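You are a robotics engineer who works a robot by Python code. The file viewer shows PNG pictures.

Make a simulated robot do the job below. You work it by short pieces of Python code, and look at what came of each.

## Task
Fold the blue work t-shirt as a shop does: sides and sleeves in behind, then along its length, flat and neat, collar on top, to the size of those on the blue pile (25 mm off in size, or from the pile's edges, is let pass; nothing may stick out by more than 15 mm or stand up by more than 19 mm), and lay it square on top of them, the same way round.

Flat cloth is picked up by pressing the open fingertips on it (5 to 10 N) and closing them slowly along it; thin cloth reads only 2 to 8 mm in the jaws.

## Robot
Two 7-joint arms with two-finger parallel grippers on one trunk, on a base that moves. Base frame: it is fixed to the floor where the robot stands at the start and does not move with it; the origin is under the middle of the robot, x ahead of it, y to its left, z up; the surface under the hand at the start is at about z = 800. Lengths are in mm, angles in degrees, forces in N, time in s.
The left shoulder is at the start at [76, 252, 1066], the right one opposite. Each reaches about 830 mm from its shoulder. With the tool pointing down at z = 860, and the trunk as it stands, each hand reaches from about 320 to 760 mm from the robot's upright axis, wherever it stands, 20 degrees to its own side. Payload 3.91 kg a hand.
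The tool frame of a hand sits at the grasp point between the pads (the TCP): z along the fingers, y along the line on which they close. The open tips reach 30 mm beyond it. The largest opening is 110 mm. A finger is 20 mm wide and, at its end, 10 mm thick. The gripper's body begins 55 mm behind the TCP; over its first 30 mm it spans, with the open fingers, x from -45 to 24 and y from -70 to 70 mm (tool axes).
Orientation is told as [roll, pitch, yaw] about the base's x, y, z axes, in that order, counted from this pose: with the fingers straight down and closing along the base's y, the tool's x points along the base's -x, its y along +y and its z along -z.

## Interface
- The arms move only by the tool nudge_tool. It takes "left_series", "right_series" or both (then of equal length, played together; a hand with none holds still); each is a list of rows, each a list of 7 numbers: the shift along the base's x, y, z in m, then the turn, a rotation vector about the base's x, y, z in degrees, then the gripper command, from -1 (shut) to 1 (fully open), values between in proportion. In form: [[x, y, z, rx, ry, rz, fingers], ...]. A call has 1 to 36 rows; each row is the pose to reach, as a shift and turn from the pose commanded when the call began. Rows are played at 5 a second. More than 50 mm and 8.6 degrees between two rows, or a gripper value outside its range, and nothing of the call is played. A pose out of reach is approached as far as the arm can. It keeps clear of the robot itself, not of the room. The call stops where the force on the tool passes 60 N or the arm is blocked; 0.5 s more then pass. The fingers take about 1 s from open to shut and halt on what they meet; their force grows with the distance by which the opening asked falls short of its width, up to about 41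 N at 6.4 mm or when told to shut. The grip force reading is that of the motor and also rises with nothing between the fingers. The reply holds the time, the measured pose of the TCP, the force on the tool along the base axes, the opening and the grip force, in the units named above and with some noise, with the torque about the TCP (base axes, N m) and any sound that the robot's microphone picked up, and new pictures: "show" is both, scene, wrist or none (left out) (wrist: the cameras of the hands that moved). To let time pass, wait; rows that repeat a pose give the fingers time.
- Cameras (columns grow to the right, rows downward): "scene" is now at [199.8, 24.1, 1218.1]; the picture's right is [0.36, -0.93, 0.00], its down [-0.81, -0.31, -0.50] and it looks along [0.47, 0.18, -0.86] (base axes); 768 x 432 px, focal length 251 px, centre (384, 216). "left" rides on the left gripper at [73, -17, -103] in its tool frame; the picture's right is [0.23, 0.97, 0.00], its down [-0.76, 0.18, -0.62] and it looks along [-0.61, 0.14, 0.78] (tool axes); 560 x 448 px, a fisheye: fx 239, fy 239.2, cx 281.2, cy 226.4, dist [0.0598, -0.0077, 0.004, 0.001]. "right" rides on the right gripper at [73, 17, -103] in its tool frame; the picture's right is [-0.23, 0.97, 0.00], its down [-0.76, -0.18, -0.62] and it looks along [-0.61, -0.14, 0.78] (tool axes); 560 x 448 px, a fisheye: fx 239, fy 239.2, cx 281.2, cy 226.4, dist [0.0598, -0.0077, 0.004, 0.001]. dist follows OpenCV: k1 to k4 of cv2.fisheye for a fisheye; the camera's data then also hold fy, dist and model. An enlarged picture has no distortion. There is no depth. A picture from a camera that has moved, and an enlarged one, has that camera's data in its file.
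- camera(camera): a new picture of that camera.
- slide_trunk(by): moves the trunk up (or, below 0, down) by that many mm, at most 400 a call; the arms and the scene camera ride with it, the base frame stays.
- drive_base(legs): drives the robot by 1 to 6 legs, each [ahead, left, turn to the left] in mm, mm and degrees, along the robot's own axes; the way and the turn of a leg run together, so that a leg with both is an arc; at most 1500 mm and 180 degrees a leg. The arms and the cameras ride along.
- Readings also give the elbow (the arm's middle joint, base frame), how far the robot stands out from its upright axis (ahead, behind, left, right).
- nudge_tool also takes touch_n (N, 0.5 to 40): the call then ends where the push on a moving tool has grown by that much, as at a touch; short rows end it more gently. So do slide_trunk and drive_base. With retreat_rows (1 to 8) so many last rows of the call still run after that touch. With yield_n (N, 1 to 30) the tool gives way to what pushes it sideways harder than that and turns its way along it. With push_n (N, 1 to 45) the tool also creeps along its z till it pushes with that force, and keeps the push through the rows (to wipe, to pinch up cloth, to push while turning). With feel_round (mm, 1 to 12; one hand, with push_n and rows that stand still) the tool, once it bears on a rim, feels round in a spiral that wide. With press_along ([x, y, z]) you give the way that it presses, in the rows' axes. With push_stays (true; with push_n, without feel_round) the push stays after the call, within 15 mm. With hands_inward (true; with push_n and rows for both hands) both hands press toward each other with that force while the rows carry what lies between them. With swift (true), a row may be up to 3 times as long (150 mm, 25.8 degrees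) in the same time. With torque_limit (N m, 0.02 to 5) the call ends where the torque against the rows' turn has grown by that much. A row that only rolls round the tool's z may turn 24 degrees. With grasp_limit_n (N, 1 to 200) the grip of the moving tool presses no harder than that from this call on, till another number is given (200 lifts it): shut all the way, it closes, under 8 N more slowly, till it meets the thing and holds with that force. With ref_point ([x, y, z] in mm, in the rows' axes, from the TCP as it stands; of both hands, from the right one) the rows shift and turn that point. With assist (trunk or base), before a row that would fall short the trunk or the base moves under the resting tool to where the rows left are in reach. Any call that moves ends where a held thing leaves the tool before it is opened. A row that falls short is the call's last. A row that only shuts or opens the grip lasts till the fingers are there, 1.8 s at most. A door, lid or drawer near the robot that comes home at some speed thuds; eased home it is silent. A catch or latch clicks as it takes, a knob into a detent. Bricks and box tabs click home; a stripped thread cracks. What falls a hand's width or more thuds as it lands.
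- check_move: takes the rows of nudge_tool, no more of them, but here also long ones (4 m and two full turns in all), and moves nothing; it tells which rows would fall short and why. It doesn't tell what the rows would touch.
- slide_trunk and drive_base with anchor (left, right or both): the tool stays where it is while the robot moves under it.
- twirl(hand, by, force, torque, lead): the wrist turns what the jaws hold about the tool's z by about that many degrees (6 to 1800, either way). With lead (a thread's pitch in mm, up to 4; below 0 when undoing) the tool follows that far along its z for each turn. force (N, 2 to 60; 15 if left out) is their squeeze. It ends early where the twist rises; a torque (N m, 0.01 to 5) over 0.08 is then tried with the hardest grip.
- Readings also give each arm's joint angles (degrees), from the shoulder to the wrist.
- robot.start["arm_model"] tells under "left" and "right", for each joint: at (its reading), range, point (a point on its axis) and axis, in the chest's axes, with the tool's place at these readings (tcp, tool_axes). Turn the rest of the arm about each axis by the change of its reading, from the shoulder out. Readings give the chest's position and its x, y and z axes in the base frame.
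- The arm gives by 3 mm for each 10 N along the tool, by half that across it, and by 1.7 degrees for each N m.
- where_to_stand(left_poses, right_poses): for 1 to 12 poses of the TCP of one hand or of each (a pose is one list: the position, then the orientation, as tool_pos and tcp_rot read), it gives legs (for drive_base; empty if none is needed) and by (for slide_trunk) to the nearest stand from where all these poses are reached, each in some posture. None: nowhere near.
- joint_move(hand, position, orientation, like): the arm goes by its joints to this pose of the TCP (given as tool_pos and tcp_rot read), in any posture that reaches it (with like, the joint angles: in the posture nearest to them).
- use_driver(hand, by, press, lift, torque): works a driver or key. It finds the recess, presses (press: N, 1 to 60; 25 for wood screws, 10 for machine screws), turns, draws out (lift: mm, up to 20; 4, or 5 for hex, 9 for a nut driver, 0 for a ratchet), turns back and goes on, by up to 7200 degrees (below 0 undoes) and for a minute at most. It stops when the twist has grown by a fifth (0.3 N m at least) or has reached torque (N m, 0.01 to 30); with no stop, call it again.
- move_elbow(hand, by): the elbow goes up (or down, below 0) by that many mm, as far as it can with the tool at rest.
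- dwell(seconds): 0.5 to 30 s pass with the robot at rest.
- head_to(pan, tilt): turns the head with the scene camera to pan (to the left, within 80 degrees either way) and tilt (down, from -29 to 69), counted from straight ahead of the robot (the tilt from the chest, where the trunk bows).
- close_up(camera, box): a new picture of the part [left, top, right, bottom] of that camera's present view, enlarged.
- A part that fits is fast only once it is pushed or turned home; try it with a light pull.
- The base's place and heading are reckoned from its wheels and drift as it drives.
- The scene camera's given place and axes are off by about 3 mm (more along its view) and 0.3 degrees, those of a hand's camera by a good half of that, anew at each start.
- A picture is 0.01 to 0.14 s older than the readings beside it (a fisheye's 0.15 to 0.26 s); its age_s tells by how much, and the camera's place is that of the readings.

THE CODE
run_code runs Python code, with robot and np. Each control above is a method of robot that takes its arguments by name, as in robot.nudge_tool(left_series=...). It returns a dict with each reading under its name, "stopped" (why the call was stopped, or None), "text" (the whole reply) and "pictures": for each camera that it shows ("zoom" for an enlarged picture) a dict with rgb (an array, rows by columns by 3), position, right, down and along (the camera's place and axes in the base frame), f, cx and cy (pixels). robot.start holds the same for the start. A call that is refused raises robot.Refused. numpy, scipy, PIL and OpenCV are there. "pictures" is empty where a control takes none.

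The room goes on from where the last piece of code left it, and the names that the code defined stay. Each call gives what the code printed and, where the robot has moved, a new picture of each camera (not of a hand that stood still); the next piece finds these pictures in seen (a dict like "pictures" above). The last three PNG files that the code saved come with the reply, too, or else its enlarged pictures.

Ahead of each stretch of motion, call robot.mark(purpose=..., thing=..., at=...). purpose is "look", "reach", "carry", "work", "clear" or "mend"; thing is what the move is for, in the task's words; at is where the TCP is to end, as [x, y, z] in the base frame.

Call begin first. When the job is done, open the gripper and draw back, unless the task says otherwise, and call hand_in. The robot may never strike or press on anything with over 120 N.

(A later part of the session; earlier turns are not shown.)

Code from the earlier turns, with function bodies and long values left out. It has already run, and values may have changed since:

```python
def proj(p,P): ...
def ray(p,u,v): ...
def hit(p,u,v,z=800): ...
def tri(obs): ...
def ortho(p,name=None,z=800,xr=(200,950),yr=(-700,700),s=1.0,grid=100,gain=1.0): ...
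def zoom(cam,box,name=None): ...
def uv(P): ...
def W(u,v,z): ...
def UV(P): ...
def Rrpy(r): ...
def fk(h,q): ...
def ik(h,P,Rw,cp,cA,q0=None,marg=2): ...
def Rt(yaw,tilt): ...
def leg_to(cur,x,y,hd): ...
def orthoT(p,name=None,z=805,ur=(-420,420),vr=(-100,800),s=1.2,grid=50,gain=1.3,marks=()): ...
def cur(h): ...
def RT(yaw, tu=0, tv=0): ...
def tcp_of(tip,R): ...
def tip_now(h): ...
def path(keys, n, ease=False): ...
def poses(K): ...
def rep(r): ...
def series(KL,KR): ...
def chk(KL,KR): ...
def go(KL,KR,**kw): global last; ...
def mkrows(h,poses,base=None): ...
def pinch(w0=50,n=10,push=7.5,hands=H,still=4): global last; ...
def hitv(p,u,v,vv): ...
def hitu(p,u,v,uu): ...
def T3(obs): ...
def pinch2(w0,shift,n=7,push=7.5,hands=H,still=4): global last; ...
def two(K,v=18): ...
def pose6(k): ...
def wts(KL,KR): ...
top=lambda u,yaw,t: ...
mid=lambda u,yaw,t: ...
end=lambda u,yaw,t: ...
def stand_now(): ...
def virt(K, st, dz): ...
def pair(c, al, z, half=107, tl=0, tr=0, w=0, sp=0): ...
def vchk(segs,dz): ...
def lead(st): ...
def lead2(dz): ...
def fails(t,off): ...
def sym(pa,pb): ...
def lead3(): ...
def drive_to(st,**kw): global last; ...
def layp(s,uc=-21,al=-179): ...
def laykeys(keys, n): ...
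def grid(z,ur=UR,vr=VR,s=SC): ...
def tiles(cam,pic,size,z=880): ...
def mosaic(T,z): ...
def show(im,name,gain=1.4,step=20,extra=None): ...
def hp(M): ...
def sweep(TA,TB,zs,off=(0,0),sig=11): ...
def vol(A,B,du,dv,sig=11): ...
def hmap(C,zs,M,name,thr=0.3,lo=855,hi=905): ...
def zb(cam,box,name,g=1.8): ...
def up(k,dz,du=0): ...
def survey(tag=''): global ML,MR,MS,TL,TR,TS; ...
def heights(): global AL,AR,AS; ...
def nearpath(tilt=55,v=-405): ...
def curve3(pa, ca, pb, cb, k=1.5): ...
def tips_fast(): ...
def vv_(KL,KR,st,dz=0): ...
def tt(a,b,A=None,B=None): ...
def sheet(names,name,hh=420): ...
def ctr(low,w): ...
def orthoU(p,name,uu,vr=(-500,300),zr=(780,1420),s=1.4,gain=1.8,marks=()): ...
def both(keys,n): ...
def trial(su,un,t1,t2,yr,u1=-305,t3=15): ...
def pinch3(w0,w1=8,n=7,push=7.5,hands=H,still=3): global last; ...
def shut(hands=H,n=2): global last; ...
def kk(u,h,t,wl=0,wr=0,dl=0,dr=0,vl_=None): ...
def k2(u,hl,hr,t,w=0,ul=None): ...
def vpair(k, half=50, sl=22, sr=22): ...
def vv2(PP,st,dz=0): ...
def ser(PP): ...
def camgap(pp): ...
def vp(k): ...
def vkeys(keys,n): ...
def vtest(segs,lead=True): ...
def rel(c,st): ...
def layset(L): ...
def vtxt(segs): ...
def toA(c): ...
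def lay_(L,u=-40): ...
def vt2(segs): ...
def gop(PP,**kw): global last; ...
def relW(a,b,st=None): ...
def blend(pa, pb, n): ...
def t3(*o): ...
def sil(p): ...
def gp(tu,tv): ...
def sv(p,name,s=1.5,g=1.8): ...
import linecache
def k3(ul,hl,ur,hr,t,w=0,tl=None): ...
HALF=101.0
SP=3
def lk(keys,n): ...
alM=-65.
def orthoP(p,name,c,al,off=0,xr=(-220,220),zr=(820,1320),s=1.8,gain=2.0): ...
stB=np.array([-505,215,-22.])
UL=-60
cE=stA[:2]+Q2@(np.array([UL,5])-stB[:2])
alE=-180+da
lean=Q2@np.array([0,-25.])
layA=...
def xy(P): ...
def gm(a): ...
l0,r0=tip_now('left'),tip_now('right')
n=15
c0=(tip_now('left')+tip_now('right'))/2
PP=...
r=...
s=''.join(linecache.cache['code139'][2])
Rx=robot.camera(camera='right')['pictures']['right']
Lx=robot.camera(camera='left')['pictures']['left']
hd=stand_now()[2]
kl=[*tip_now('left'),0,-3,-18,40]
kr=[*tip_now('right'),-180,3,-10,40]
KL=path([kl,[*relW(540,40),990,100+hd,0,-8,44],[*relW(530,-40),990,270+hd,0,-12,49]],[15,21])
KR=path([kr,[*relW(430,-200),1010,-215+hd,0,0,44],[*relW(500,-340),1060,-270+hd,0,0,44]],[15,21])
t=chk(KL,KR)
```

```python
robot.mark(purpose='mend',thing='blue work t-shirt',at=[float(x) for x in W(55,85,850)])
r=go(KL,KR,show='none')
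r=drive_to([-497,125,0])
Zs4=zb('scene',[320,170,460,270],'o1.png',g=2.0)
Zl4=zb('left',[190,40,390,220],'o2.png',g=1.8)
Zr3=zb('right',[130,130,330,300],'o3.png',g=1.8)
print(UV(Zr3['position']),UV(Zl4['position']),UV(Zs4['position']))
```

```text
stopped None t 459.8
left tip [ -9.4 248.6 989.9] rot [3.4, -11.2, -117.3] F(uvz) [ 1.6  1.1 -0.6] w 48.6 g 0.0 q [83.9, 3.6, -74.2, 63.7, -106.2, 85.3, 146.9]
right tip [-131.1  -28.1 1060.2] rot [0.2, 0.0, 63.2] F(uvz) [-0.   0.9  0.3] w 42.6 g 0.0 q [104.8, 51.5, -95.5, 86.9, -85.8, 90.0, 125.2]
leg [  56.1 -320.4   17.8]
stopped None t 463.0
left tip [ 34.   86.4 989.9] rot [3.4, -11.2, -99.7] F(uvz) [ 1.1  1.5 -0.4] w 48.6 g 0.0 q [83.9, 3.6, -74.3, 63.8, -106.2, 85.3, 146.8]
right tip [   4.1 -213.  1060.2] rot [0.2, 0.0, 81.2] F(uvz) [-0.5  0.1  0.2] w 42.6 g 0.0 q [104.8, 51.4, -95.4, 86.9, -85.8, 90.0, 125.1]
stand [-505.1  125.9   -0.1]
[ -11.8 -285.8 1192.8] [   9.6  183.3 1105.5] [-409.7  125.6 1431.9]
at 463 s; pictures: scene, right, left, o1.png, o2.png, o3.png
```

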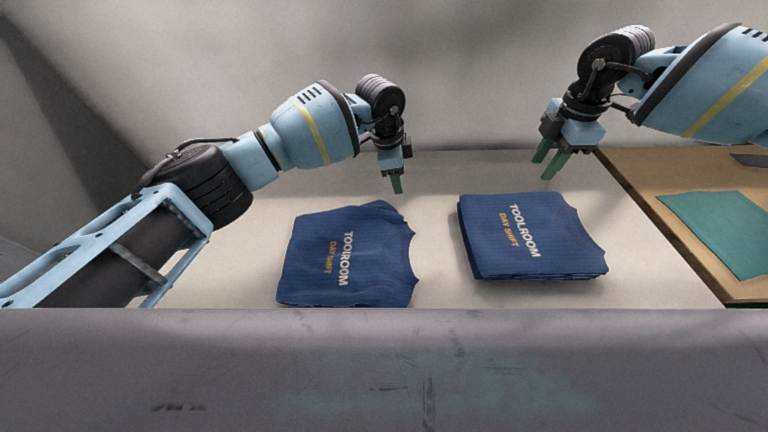

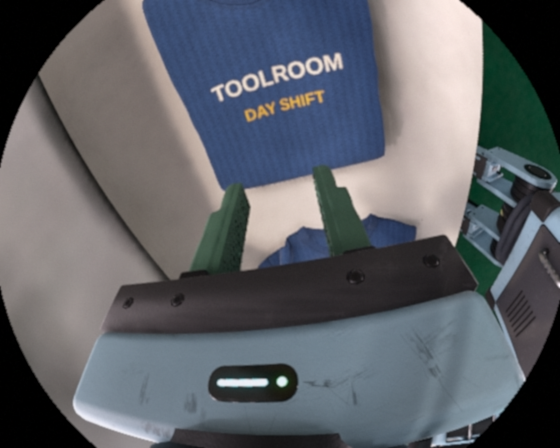

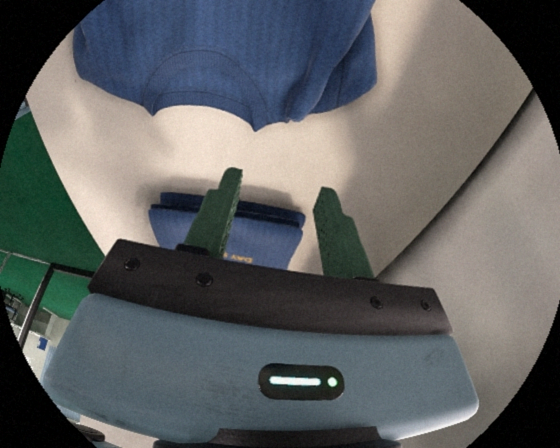

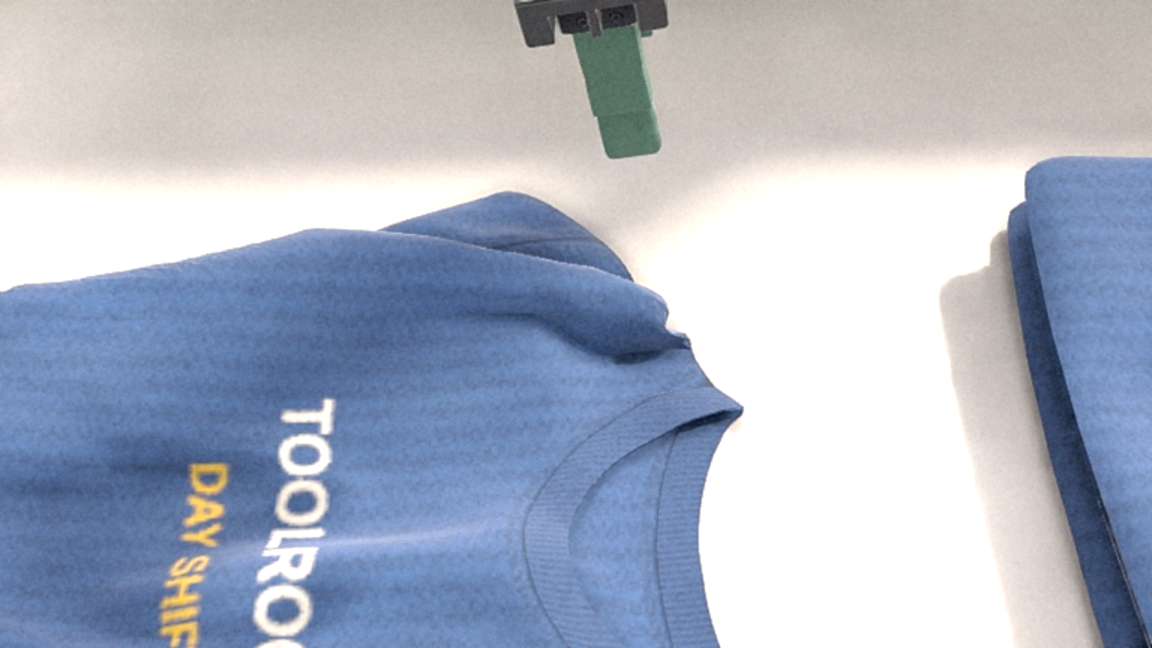

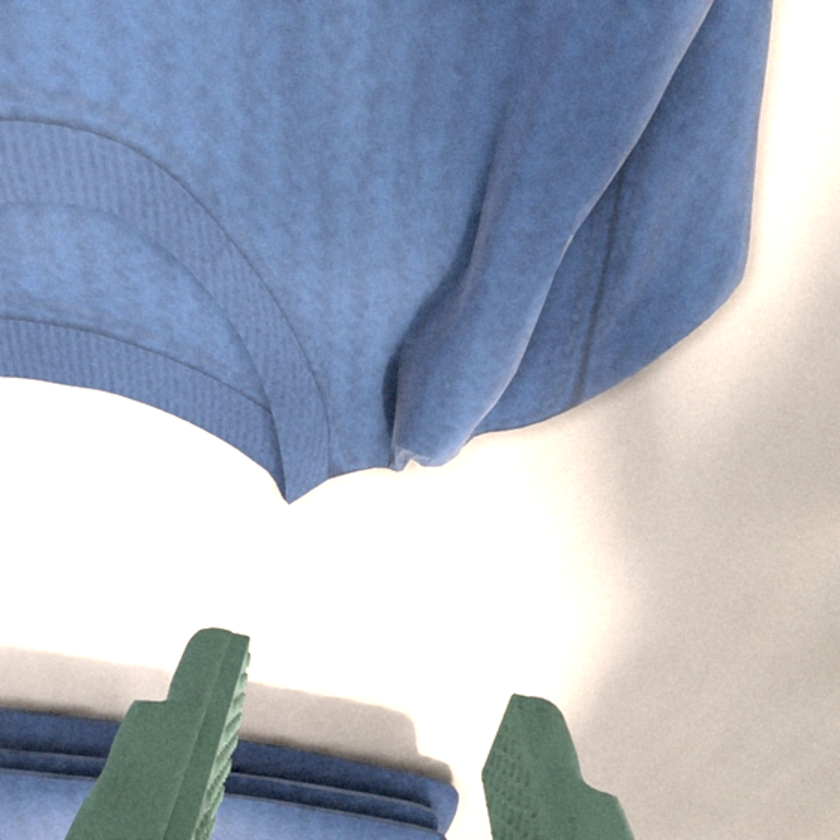

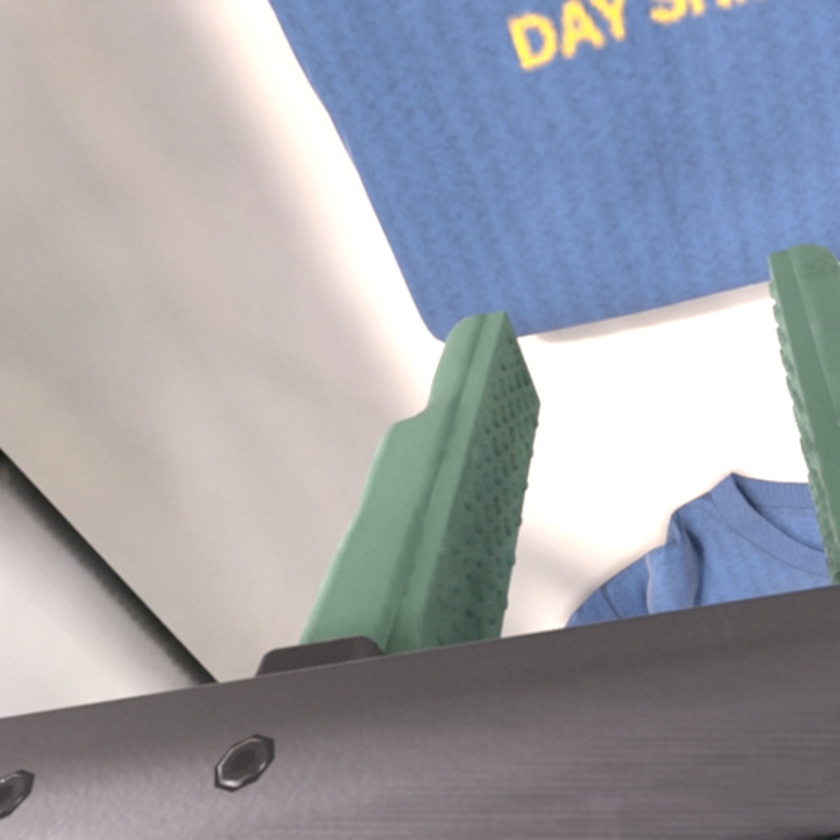

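```python
t3((Zl4,289,502),(Zs4,742,410),(Zr3,733,474)); t3((Zl4,580,403),(Zs4,600,240)); t3((Zl4,740,280),(Zs4,510,192)); t3((Zl4,395,468),(Zs4,690,345),(Zr3,672,517))
for q in [(740,280),(700,325),(640,372),(580,403),(757,150),(770,10),(625,165),(700,20)]:
    print(q,UV(hit(Zl4,q[0]/1.5,q[1]/1.5,808)).round(0))
L1=[*tip_now('left'),270,0,-12,49]
def gp(yaw,tu,tv,u=108,v=158): return path([L1,[u-8,v,860,yaw,tu,tv,46],[u,v,815,yaw,tu,tv,46],[u,v,803,yaw,tu,tv,46]],[5,2,2])
for yaw,tu,tv in ((270,0,0),(270,5,-10),(255,5,-5),(255,10,-10),(240,5,0),(240,10,-5)):
    print(yaw,tu,tv,end=' '); chk(gp(yaw,tu,tv),None)
```

```text
[(289, 502), (742, 410), (733, 474)] (array([ 12.2,  27.9, 807.1]), array([3.8, 4.2, 2.7]))
[(580, 403), (600, 240)] (array([104. ,  93.5, 823.5]), array([3.7, 3.7]))
[(740, 280), (510, 192)] (array([139.1, 137.4, 819.1]), array([4.2, 4.2]))
[(395, 468), (690, 345), (672, 517)] (array([ 50.8,  50.5, 807.4]), array([3.5, 3.8, 0.7]))
(740, 280) [147. 132. 808.]
(700, 325) [141. 117. 808.]
(640, 372) [128.  99. 808.]
(580, 403) [111.  85. 808.]
(757, 150) [133. 162. 808.]
(770, 10) [119. 188. 808.]
(625, 165) [ 96. 150. 808.]
(700, 20) [102. 182. 808.]
270 0 0 left hand would fall short: row 5, 6, 7, 8, 9 (row 5: the arm is stretched; short by 28.0 mm and 2.0 degrees; the last pose is in reach with the trunk moved by -150.0 mm; with assist the robot looks for a place from which the rows are in reach)
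270 5 -10 left hand would fall short: row 7, 8, 9 (row 7: the arm is stretched; short by 16.0 mm and 0.0 degrees; the last pose is in reach with the trunk moved by -100.0 mm; with assist the robot looks for a place from which the rows are in reach)
255 5 -5 left hand would fall short: row 6, 7, 8, 9 (row 6: the arm is stretched; short by 3.0 mm and 0.0 degrees; the last pose is in reach with the trunk moved by -100.0 mm; with assist the robot looks for a place from which the rows are in reach)
255 10 -10 every row is in reach
240 5 0 left hand would fall short: row 6, 7, 8, 9 (row 6: the arm is stretched; short by 17.0 mm and 0.0 degrees; the last pose is in reach with the trunk moved by -100.0 mm; with assist the robot looks for a place from which the rows are in reach)
240 10 -5 every row is in reach
at 463 s; pictures: scene
```

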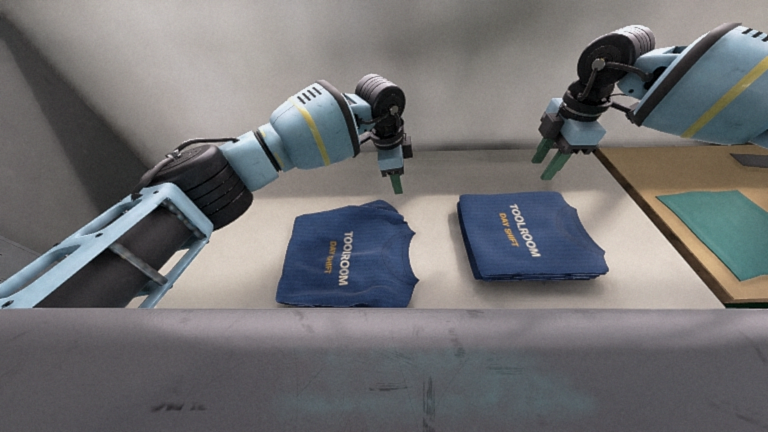

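```python
for st in ([-494,40,0],[-494,0,0],[-497,60,-8]):
    print(st,robot.check_move(left_series=mkrows('left',virt(gp(265,2,-8,110,108)[3:],st,0)))['text'][:150])
```

```text
[-494, 40, 0] left hand would fall short: row 4, 5, 6 (row 4: the arm is stretched; short by 5.0 mm and 0.0 degrees; the last pose is in reach with the trunk moved 
[-494, 0, 0] every row is in reach
[-497, 60, -8] every row is in reach
at 463 s; pictures: scene
```

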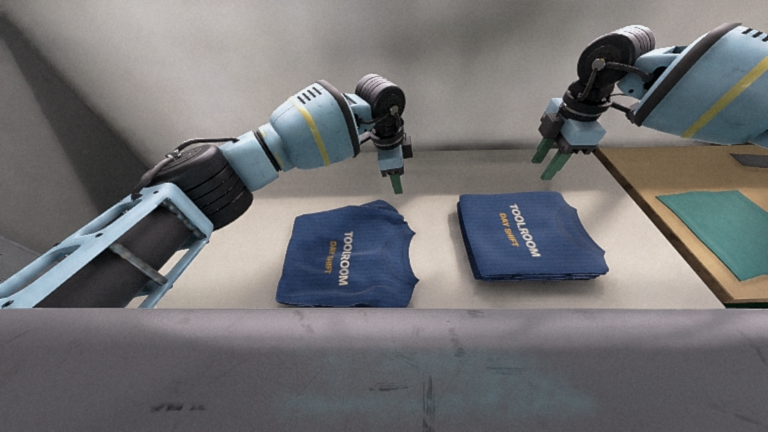

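```python
r=drive_to([-497,55,-8]); hd=stand_now()[2]
o=[265,2,-8]
KL=path([[*tip_now('left'),270+hd,-1.5,-12,49],[106,106,870,*o,44],[112,110,835,*o,44]],[5,2])
t=chk(KL,None)
if 'every row' in t:
    r=go(KL,None,show='wrist')
    Lx=robot.camera(camera='left')['pictures']['left']
    orthoT(Lx,'o1.png',z=818,ur=(0,200),vr=(0,260),s=3.5,grid=20,gain=1.6,marks=[tip_now('left')])
```

```text
leg [ 13.1 -70.3  -7.9]
stopped None t 464.7
left tip [ 31.7 -57.  990.2] rot [3.4, -11.2, -107.5] F(uvz) [ 1.4  1.4 -0.3] w 48.6 g 0.0 q [83.9, 3.6, -74.3, 63.8, -106.2, 85.3, 146.8]
right tip [ -38.7 -349.7 1060.2] rot [0.2, 0.0, 73.4] F(uvz) [-0.7  0.3  0.2] w 42.6 g 0.0 q [104.8, 51.4, -95.4, 86.9, -85.8, 90.0, 125.2]
stand [-492.3   54.3   -7.5]
every row is in reach
stopped None t 466.5
left tip [112.1 110.2 834.9] rot [2.8, -8.0, -104.3] F(uvz) [ 0.9  1.3 -0.6] w 45.6 g 0.1 q [73.7, 12.7, -76.0, 44.8, -107.4, 71.9, 122.7]
right tip [ -38.2 -349.  1060.5] rot [0.2, 0.0, 73.4] F(uvz) [-0.4  0.3  0.3] w 42.6 g 0.0 q [104.8, 51.4, -95.4, 86.9, -85.8, 90.0, 125.2]
at 466 s; pictures: scene, right, left, o1.png
```

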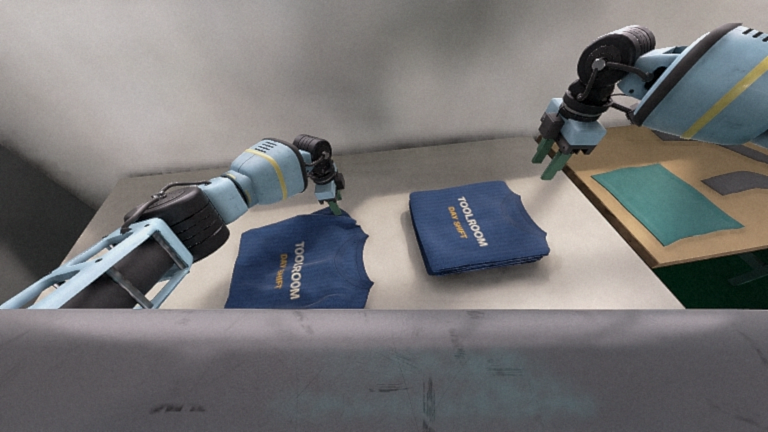

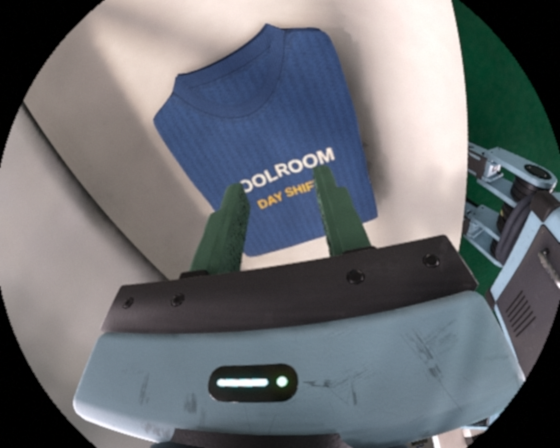

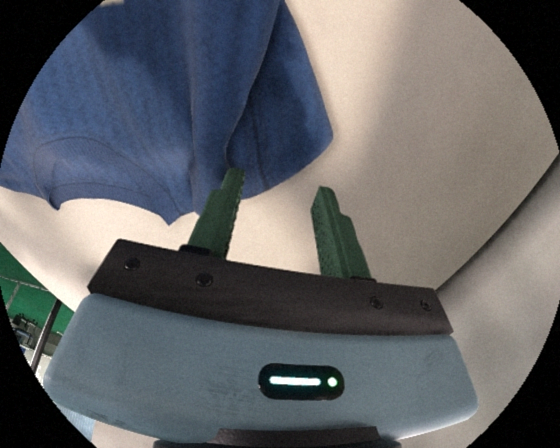

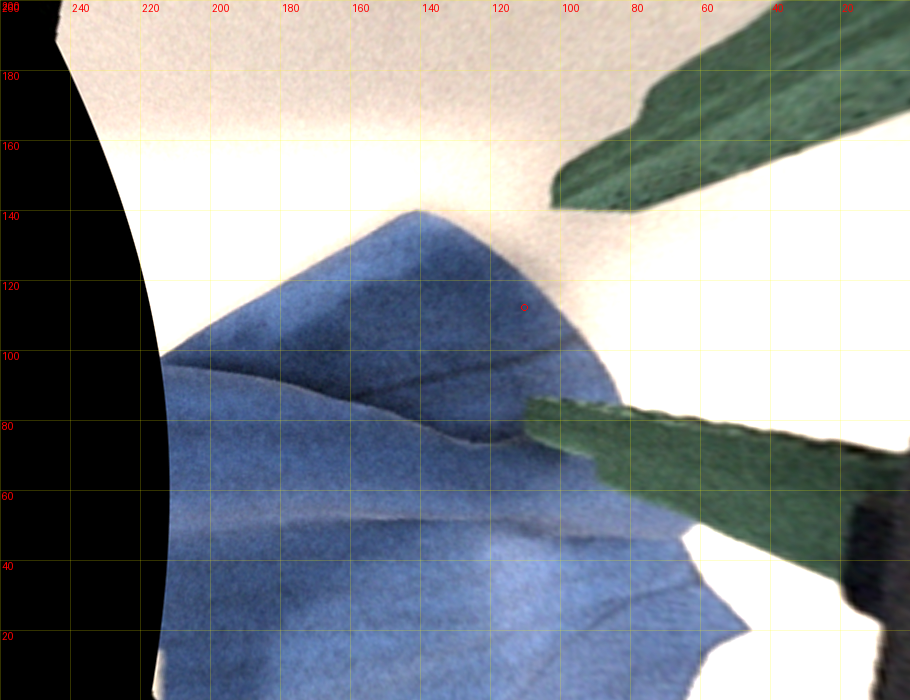

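```python
KL=path([[*tip_now('left'),*o,44],[111,120,812,*o,44],[111,120,804,*o,44]],[2,2])
t=chk(KL,None)
if 'every row' in t:
    r=go(KL,None,show='none')
    r=pinch3(44,w1=8,n=5,push=6,hands=['left'],still=1)
    r=shut(['left'])
    Zq=zb('left',[180,100,380,260],'o1.png')
    L1=[*tip_now('left'),*o,0]
    KL=path([L1,[104,136,870,245,3,-10,0],[85,185,970,185,0,-6,0],[70,285,1060,90+hd,0,0,0]],[3,8,13])
    t=chk(KL,None)
```

```text
every row is in reach
stopped None t 467.8
left tip [110.7 119.8 808.2] rot [2.4, -7.5, -104.3] F(uvz) [ 0.5  2.2 10.1] w 42.6 g 0.4 q [71.9, 11.1, -76.3, 39.5, -107.4, 69.5, 119.2]
right tip [ -39.2 -348.9 1059.9] rot [0.2, 0.0, 73.4] F(uvz) [-0.6  0.3  0.2] w 42.6 g 0.1 q [104.7, 51.3, -95.5, 86.8, -85.8, 90.0, 125.1]
stopped None t 470.3
left tip [110.6 119.9 808.3] rot [2.5, -7.6, -104.4] F(uvz) [0.5 1.6 5.8] w 7.5 g 3.9 q [71.9, 11.4, -76.3, 40.1, -107.4, 69.4, 119.3]
right tip [ -38.9 -349.3 1060.8] rot [0.2, 0.0, 73.4] F(uvz) [-0.4  0.4  0.5] w 42.6 g 0.1 q [104.8, 51.4, -95.4, 86.9, -85.8, 90.0, 125.2]
stopped None t 471.1
left tip [111.  120.  808.2] rot [2.6, -7.7, -104.4] F(uvz) [1.1 1.5 6.1] w 3.6 g 35.2 q [71.9, 11.4, -76.3, 40.0, -107.3, 69.3, 119.2]
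right tip [ -38.7 -349.4 1060.7] rot [0.2, 0.0, 73.4] F(uvz) [-0.8  0.3  0.4] w 42.6 g 0.1 q [104.8, 51.4, -95.4, 86.9, -85.8, 90.0, 125.2]
every row is in reach
at 471 s; pictures: scene, left, o1.png
```

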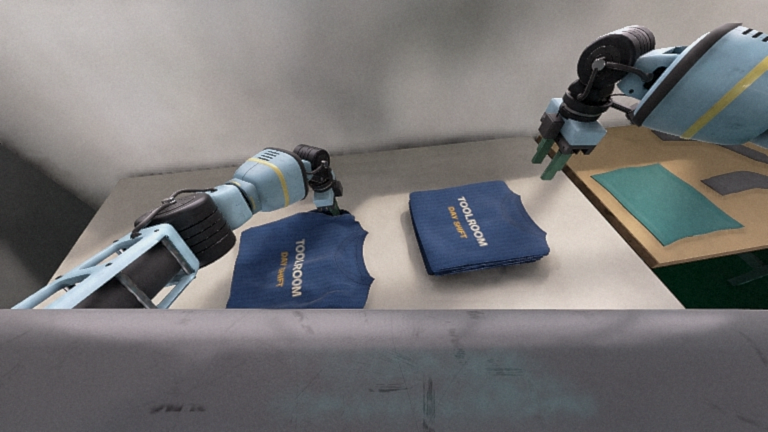

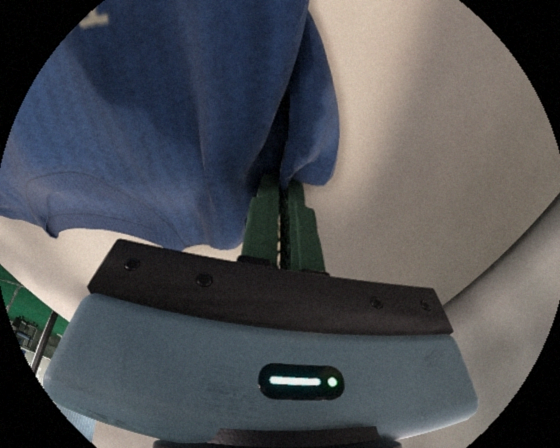

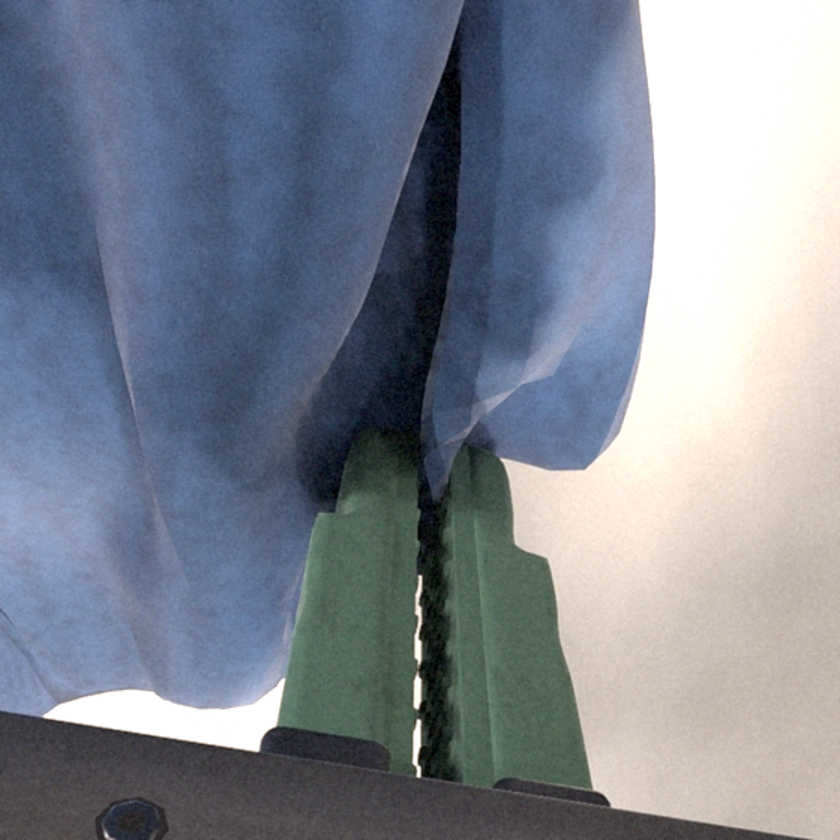

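```python
r=go(KL,None,show='wrist')
if r['left_gripper_width']>2:
    r=drive_to([-499,380,0])
    Zb=zb('scene',[250,130,520,300],'o1.png',g=2.0)
    Za=zb('right',[170,90,390,290],'o2.png',g=1.8)
```

```text
stopped None t 476.3
left tip [  69.4  285.2 1057.6] rot [0.2, -0.1, 73.4] F(uvz) [ 1.1  1.3 -0.9] w 3.4 g 34.4 q [93.2, 44.0, -78.1, 81.7, -94.8, 97.9, -52.8]
right tip [ -38.3 -349.3 1060.6] rot [0.2, 0.0, 73.4] F(uvz) [-0.5  0.4  0.2] w 42.6 g 0.0 q [104.8, 51.4, -95.4, 86.9, -85.8, 90.0, 125.2]
leg [-28.2 324.9   7.6]
stopped None t 479.9
left tip [  29.9  686.2 1057.2] rot [0.1, 0.0, 81.3] F(uvz) [ 1.   1.2 -0.8] w 3.4 g 34.7 q [93.2, 43.9, -78.1, 81.6, -94.9, 97.9, -52.7]
right tip [   7.2   43.1 1060.8] rot [0.2, 0.1, 81.1] F(uvz) [-0.4  0.3  0.6] w 42.6 g 0.0 q [104.8, 51.4, -95.4, 86.9, -85.8, 90.0, 125.2]
stand [-496.7  383.1   -0.1]
at 480 s; pictures: scene, right, left, o1.png, o2.png
```

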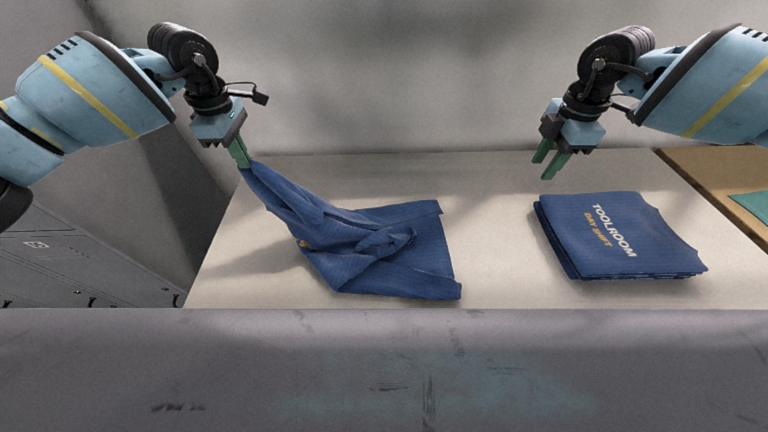

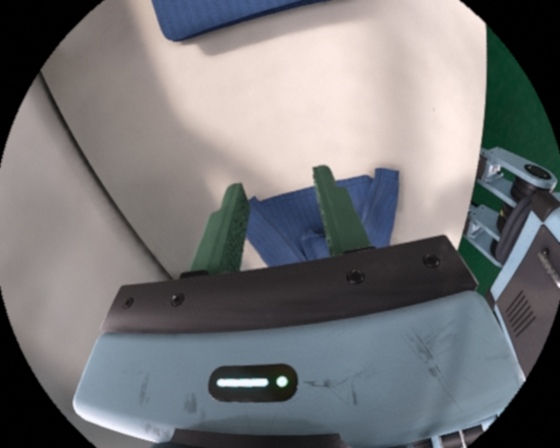

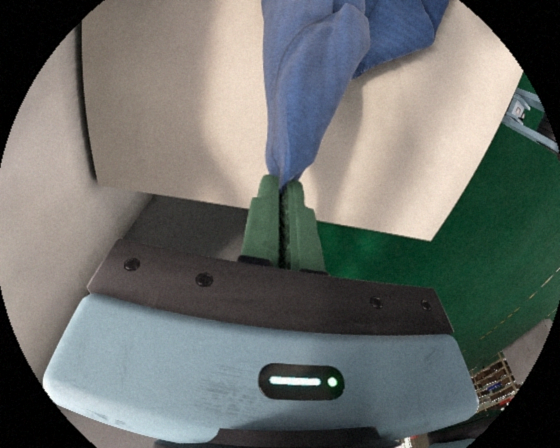

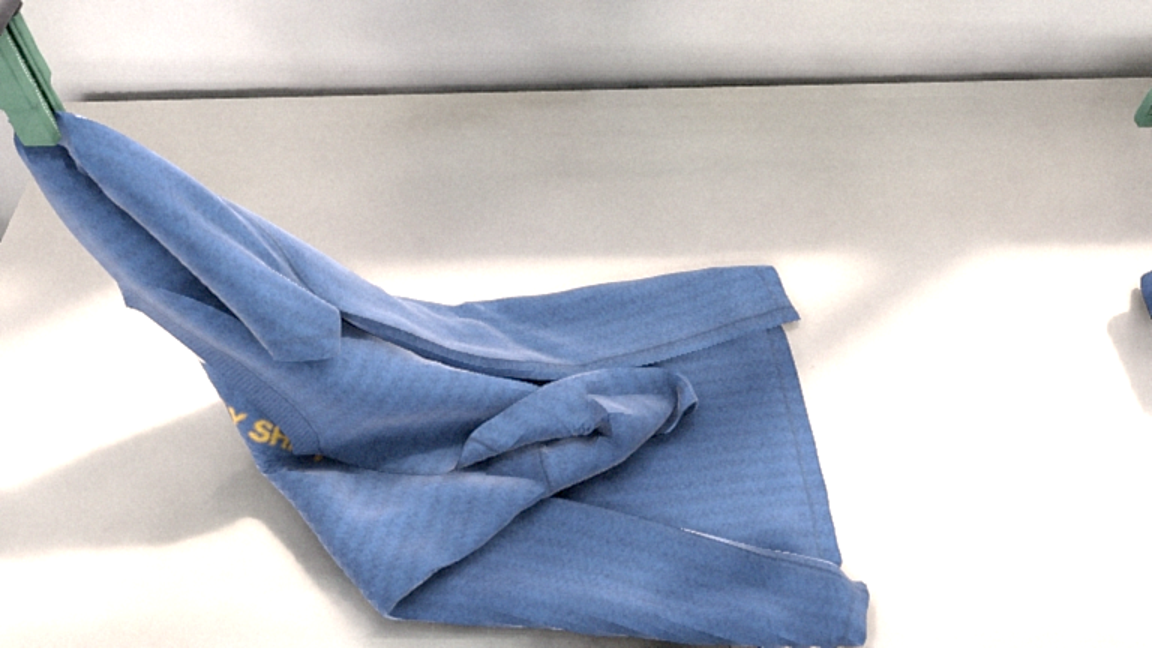

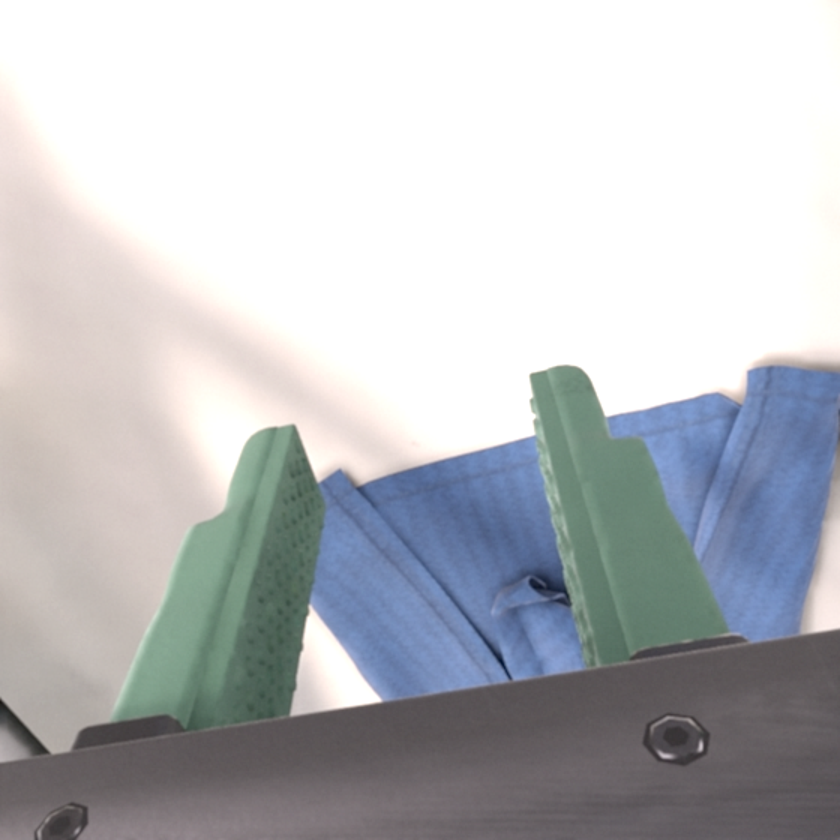

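```python
tt((340,470),(800,320)); tt((357,488),(782,326)); tt((720,394),(841,563)); tt((749,370),(866,585))
for q in [(800,320),(773,266),(787,293),(782,326),(812,440),(700,350),(700,270)]:
    print(q,UV(hit(Zb,q[0]/1.5,q[1]/1.5,806)).round(0))
```

```text
(340, 470) (800, 320) (array([ 92.8, 189.8, 802.9]), array([1., 1.]))
(357, 488) (782, 326) (array([ 87.2, 205.3, 801.3]), array([1.4, 1.4]))
(720, 394) (841, 563) (array([-123.9,  191.9,  801. ]), array([1.6, 1.6]))
(749, 370) (866, 585) (array([-139.6,  178.9,  802.8]), array([0., 0.]))
(800, 320) [ 91. 191. 806.]
(773, 266) [152. 206. 806.]
(787, 293) [121. 198. 806.]
(782, 326) [ 85. 207. 806.]
(812, 440) [-25. 199. 806.]
(700, 350) [ 60. 277. 806.]
(700, 270) [147. 270. 806.]
at 480 s; pictures: none, as the robot has not moved
```

```python
t0=tip_now('right')
KR=path([[*t0,-270,0,0,43],[86,170,900,-270,0,0,38],[104,196,830,-270,0,0,38],[104,196,808,-270,0,0,38],[104,196,802,-270,0,0,38]],[6,3,2,1])
t=chk(None,KR)
if 'every row' in t:
    robot.mark(purpose='mend',thing='blue work t-shirt',at=[float(x) for x in W(104,196,832)])
    r=go(None,KR,show='wrist')
    Zq=zb('right',[180,100,380,260],'o1.png')
    r=pinch3(38,w1=8,n=5,push=6,hands=['right'],still=1)
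    r=shut(['right'])
    Zq=zb('right',[180,100,380,260],'o2.png')
```

```text
every row is in reach
stopped None t 483.3
left tip [  30.2  685.3 1057. ] rot [0.2, -0.1, 81.2] F(uvz) [ 1.1  1.2 -0.9] w 3.4 g 34.6 q [93.2, 43.9, -78.1, 81.6, -94.9, 97.9, -52.7]
right tip [104.8 195.6 801.9] rot [-0.2, -0.2, 80.6] F(uvz) [-0.5  0.2  0.6] w 36.7 g 0.0 q [77.7, 2.9, -95.7, 18.0, -90.1, 68.1, 106.5]
stopped None t 485.8
left tip [  29.7  685.3 1057.4] rot [0.1, -0.1, 81.2] F(uvz) [ 0.9  1.5 -0.9] w 3.4 g 33.8 q [93.2, 43.9, -78.1, 81.6, -94.9, 97.9, -52.7]
right tip [103.7 195.  799.1] rot [0.0, -0.4, 80.9] F(uvz) [-0.8  0.6  7.1] w 6.8 g 1.8 q [77.0, -0.2, -94.9, 11.4, -89.2, 68.2, 102.3]
stopped None t 486.7
left tip [  29.7  685.3 1057.6] rot [0.1, -0.1, 81.2] F(uvz) [ 1.3  1.4 -0.9] w 3.4 g 34.4 q [93.2, 43.9, -78.1, 81.6, -94.9, 97.9, -52.7]
right tip [103.7 195.3 799.2] rot [0.0, 0.0, 80.9] F(uvz) [-1.2  0.3  7.6] w 3.6 g 40.7 q [77.1, -1.5, -96.1, 8.8, -87.9, 68.1, 101.1]
at 487 s; pictures: scene, right, o1.png, o2.png
```

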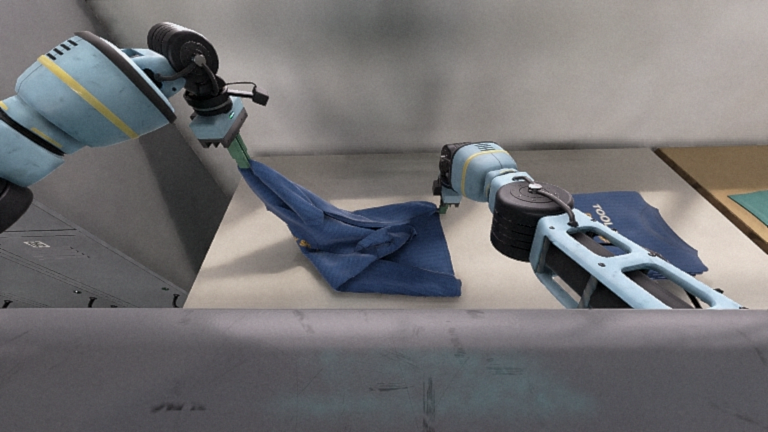

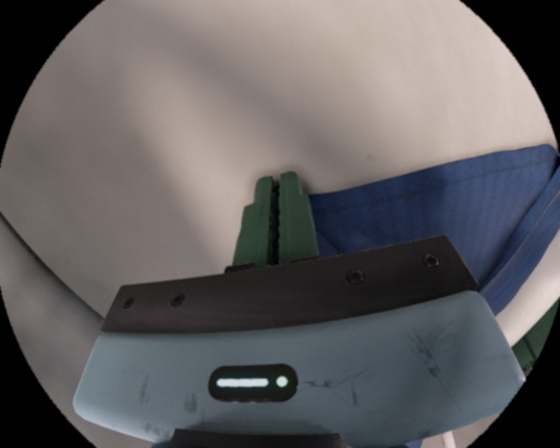

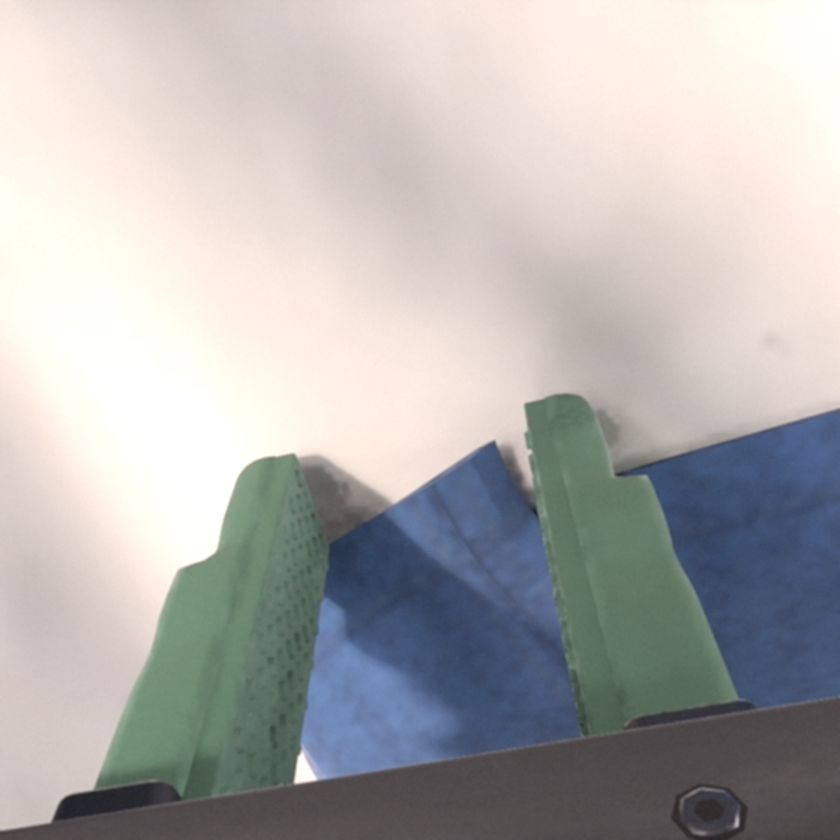

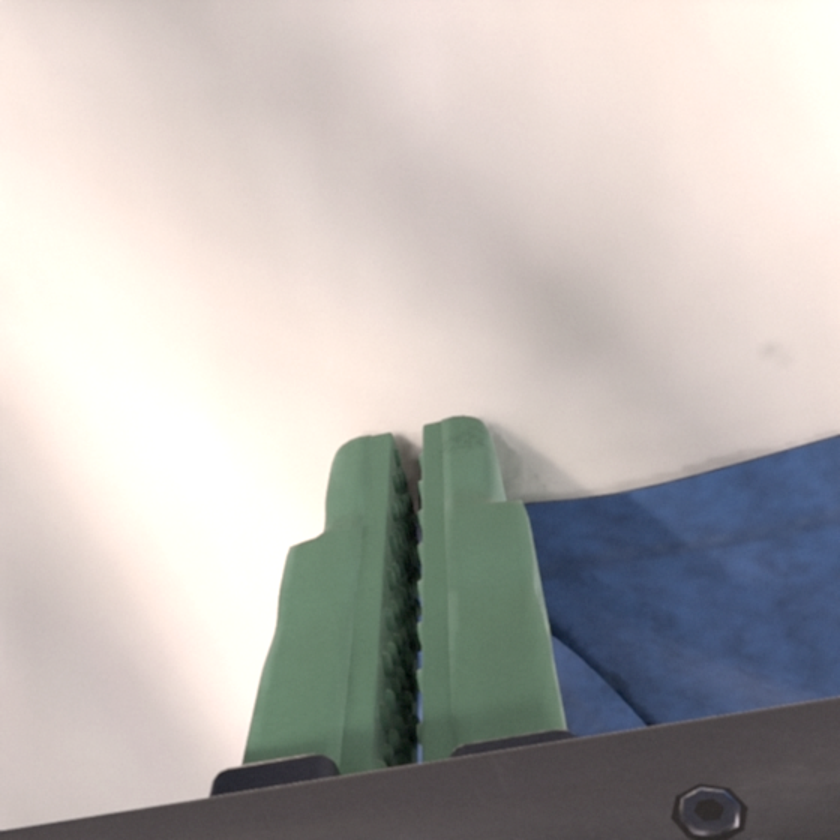

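```python
a=tip_now('left'); b=tip_now('right')
keys=[[*a,90,0,0,0, *b,-270,0,0,0],
      [32,680,1070,90,0,0,0, 98,192,860,-270,3,0,0],
      [45,672,1150,90,4,0,0, 80,140,1050,-270,6,0,0],
      [60,672,1290,90,11,0,0, 65,100,1270,-270,12,0,0],
      [70,673,1425,90,22,0,0, 70,93,1425,-270,22,0,0]]
KL,KR=both(keys,[3,6,7,5])
t=chk(KL,KR)
if 'every row' in t:
    robot.mark(purpose='mend',thing='blue work t-shirt',at=[float(x) for x in W(60,93,1450)])
    r=go(KL,KR,show='both')
    sv(r['pictures']['scene'],'s.png')
```

```text
every row is in reach
stopped None t 491.6
left tip [  70.2  673.3 1423.6] rot [-21.8, 0.1, 81.0] F(uvz) [ 1.   1.1 -0.7] w 3.4 g 33.9 q [134.6, 27.0, -86.2, 48.7, -86.9, 106.2, -67.3]
right tip [  69.7   93.2 1421.8] rot [-22.0, -0.1, 80.7] F(uvz) [-0.8  1.  -0.3] w 3.5 g 40.6 q [134.1, 27.5, -85.3, 50.1, -87.5, 106.3, 113.7]
at 492 s; pictures: scene, right, left, s.png
```

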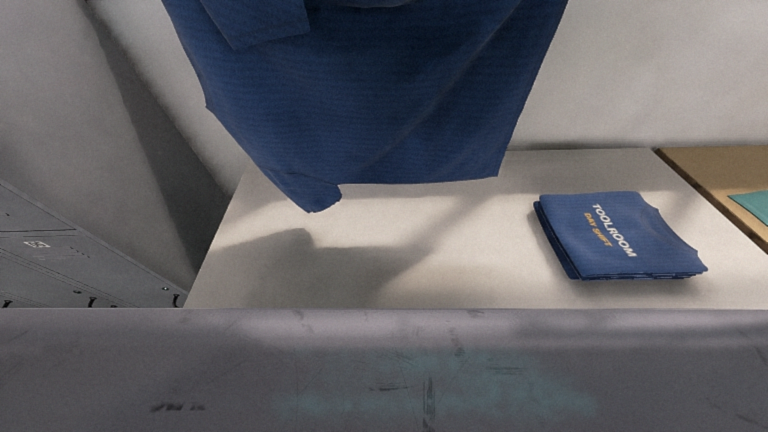

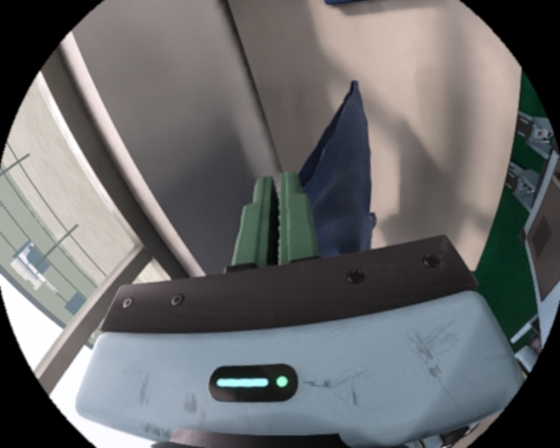

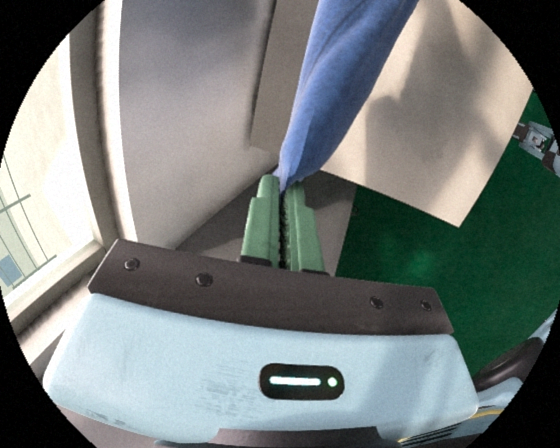

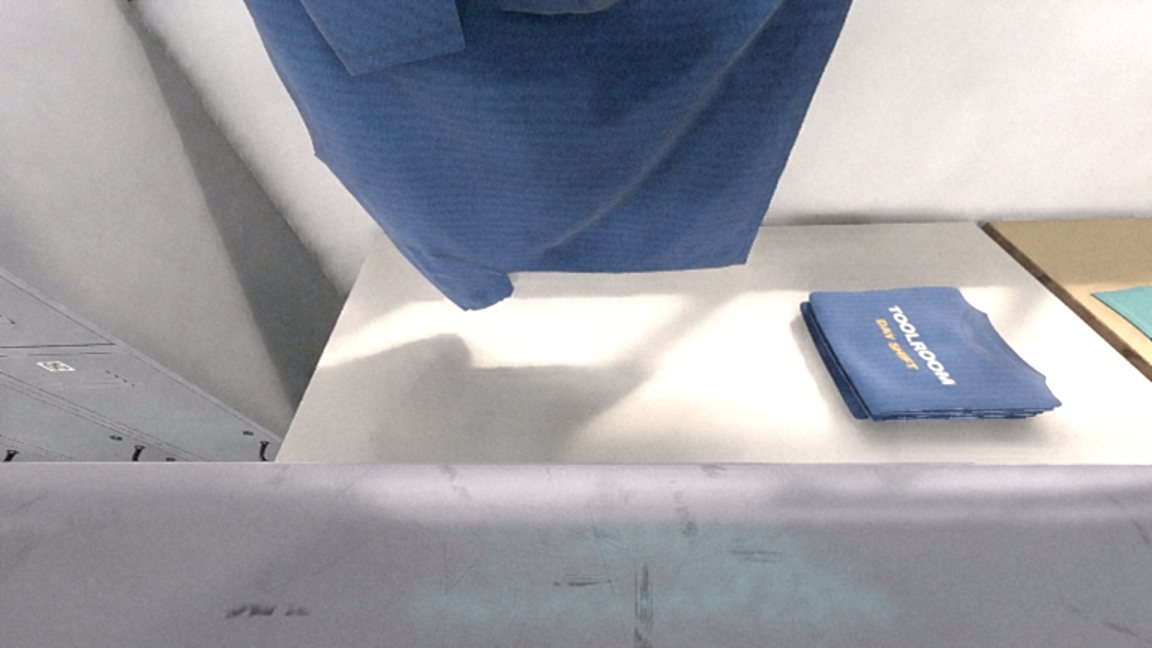

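```python
robot.mark(purpose='mend',thing='blue work t-shirt',at=[float(x) for x in W(-315,20,838)])
r=drive_to([-615,310,0])
a=tip_now('left'); b=tip_now('right')
keys=[[*a,90,22,0,0, *b,-270,22,0,0],
      [40,604,1290,90,17,0,0, 40,20,1290,-270,17,0,0],
      [-55,606,1055,90,12,0,0, -55,20,1055,-270,12,0,0],
      [-305,606,812,90,20,0,0, -305,20,810,-270,20,0,0]]
KL,KR=both(keys,[6,9,12])
t=chk(KL,KR)
if 'every row' in t and r['stopped'] is None:
    r=go(KL,KR,show='both')
    Zs=zb('scene',[220,170,520,310],'z.png',g=2.0)
```

```text
leg [-118.2  -73.     0.1]
stopped None t 494.3
left tip [ -46.4  599.5 1423.8] rot [-21.8, 0.1, 81.0] F(uvz) [ 1.   1.2 -0.4] w 3.4 g 33.9 q [134.6, 26.9, -86.2, 48.7, -86.9, 106.2, -67.2]
right tip [ -46.5   19.7 1421.7] rot [-22.0, -0.1, 80.7] F(uvz) [-0.6  0.9 -0.2] w 3.5 g 40.6 q [134.1, 27.5, -85.3, 50.1, -87.6, 106.3, 113.6]
stand [-615.3  307.9    0.1]
every row is in reach
stopped None t 500.7
left tip [-305.9  605.   812.1] rot [-20.0, 0.1, 80.9] F(uvz) [1.1 1.7 0.1] w 3.2 g 34.1 q [70.9, 66.8, -111.6, 129.0, -154.0, 59.9, -4.7]
right tip [-305.9   19.2  809.8] rot [-20.1, -0.1, 81.1] F(uvz) [-0.6  0.5  0.4] w 3.5 g 41.0 q [62.1, 66.6, -102.0, 128.8, -154.2, 62.2, 172.4]
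at 501 s; pictures: scene, right, left, z.png
```

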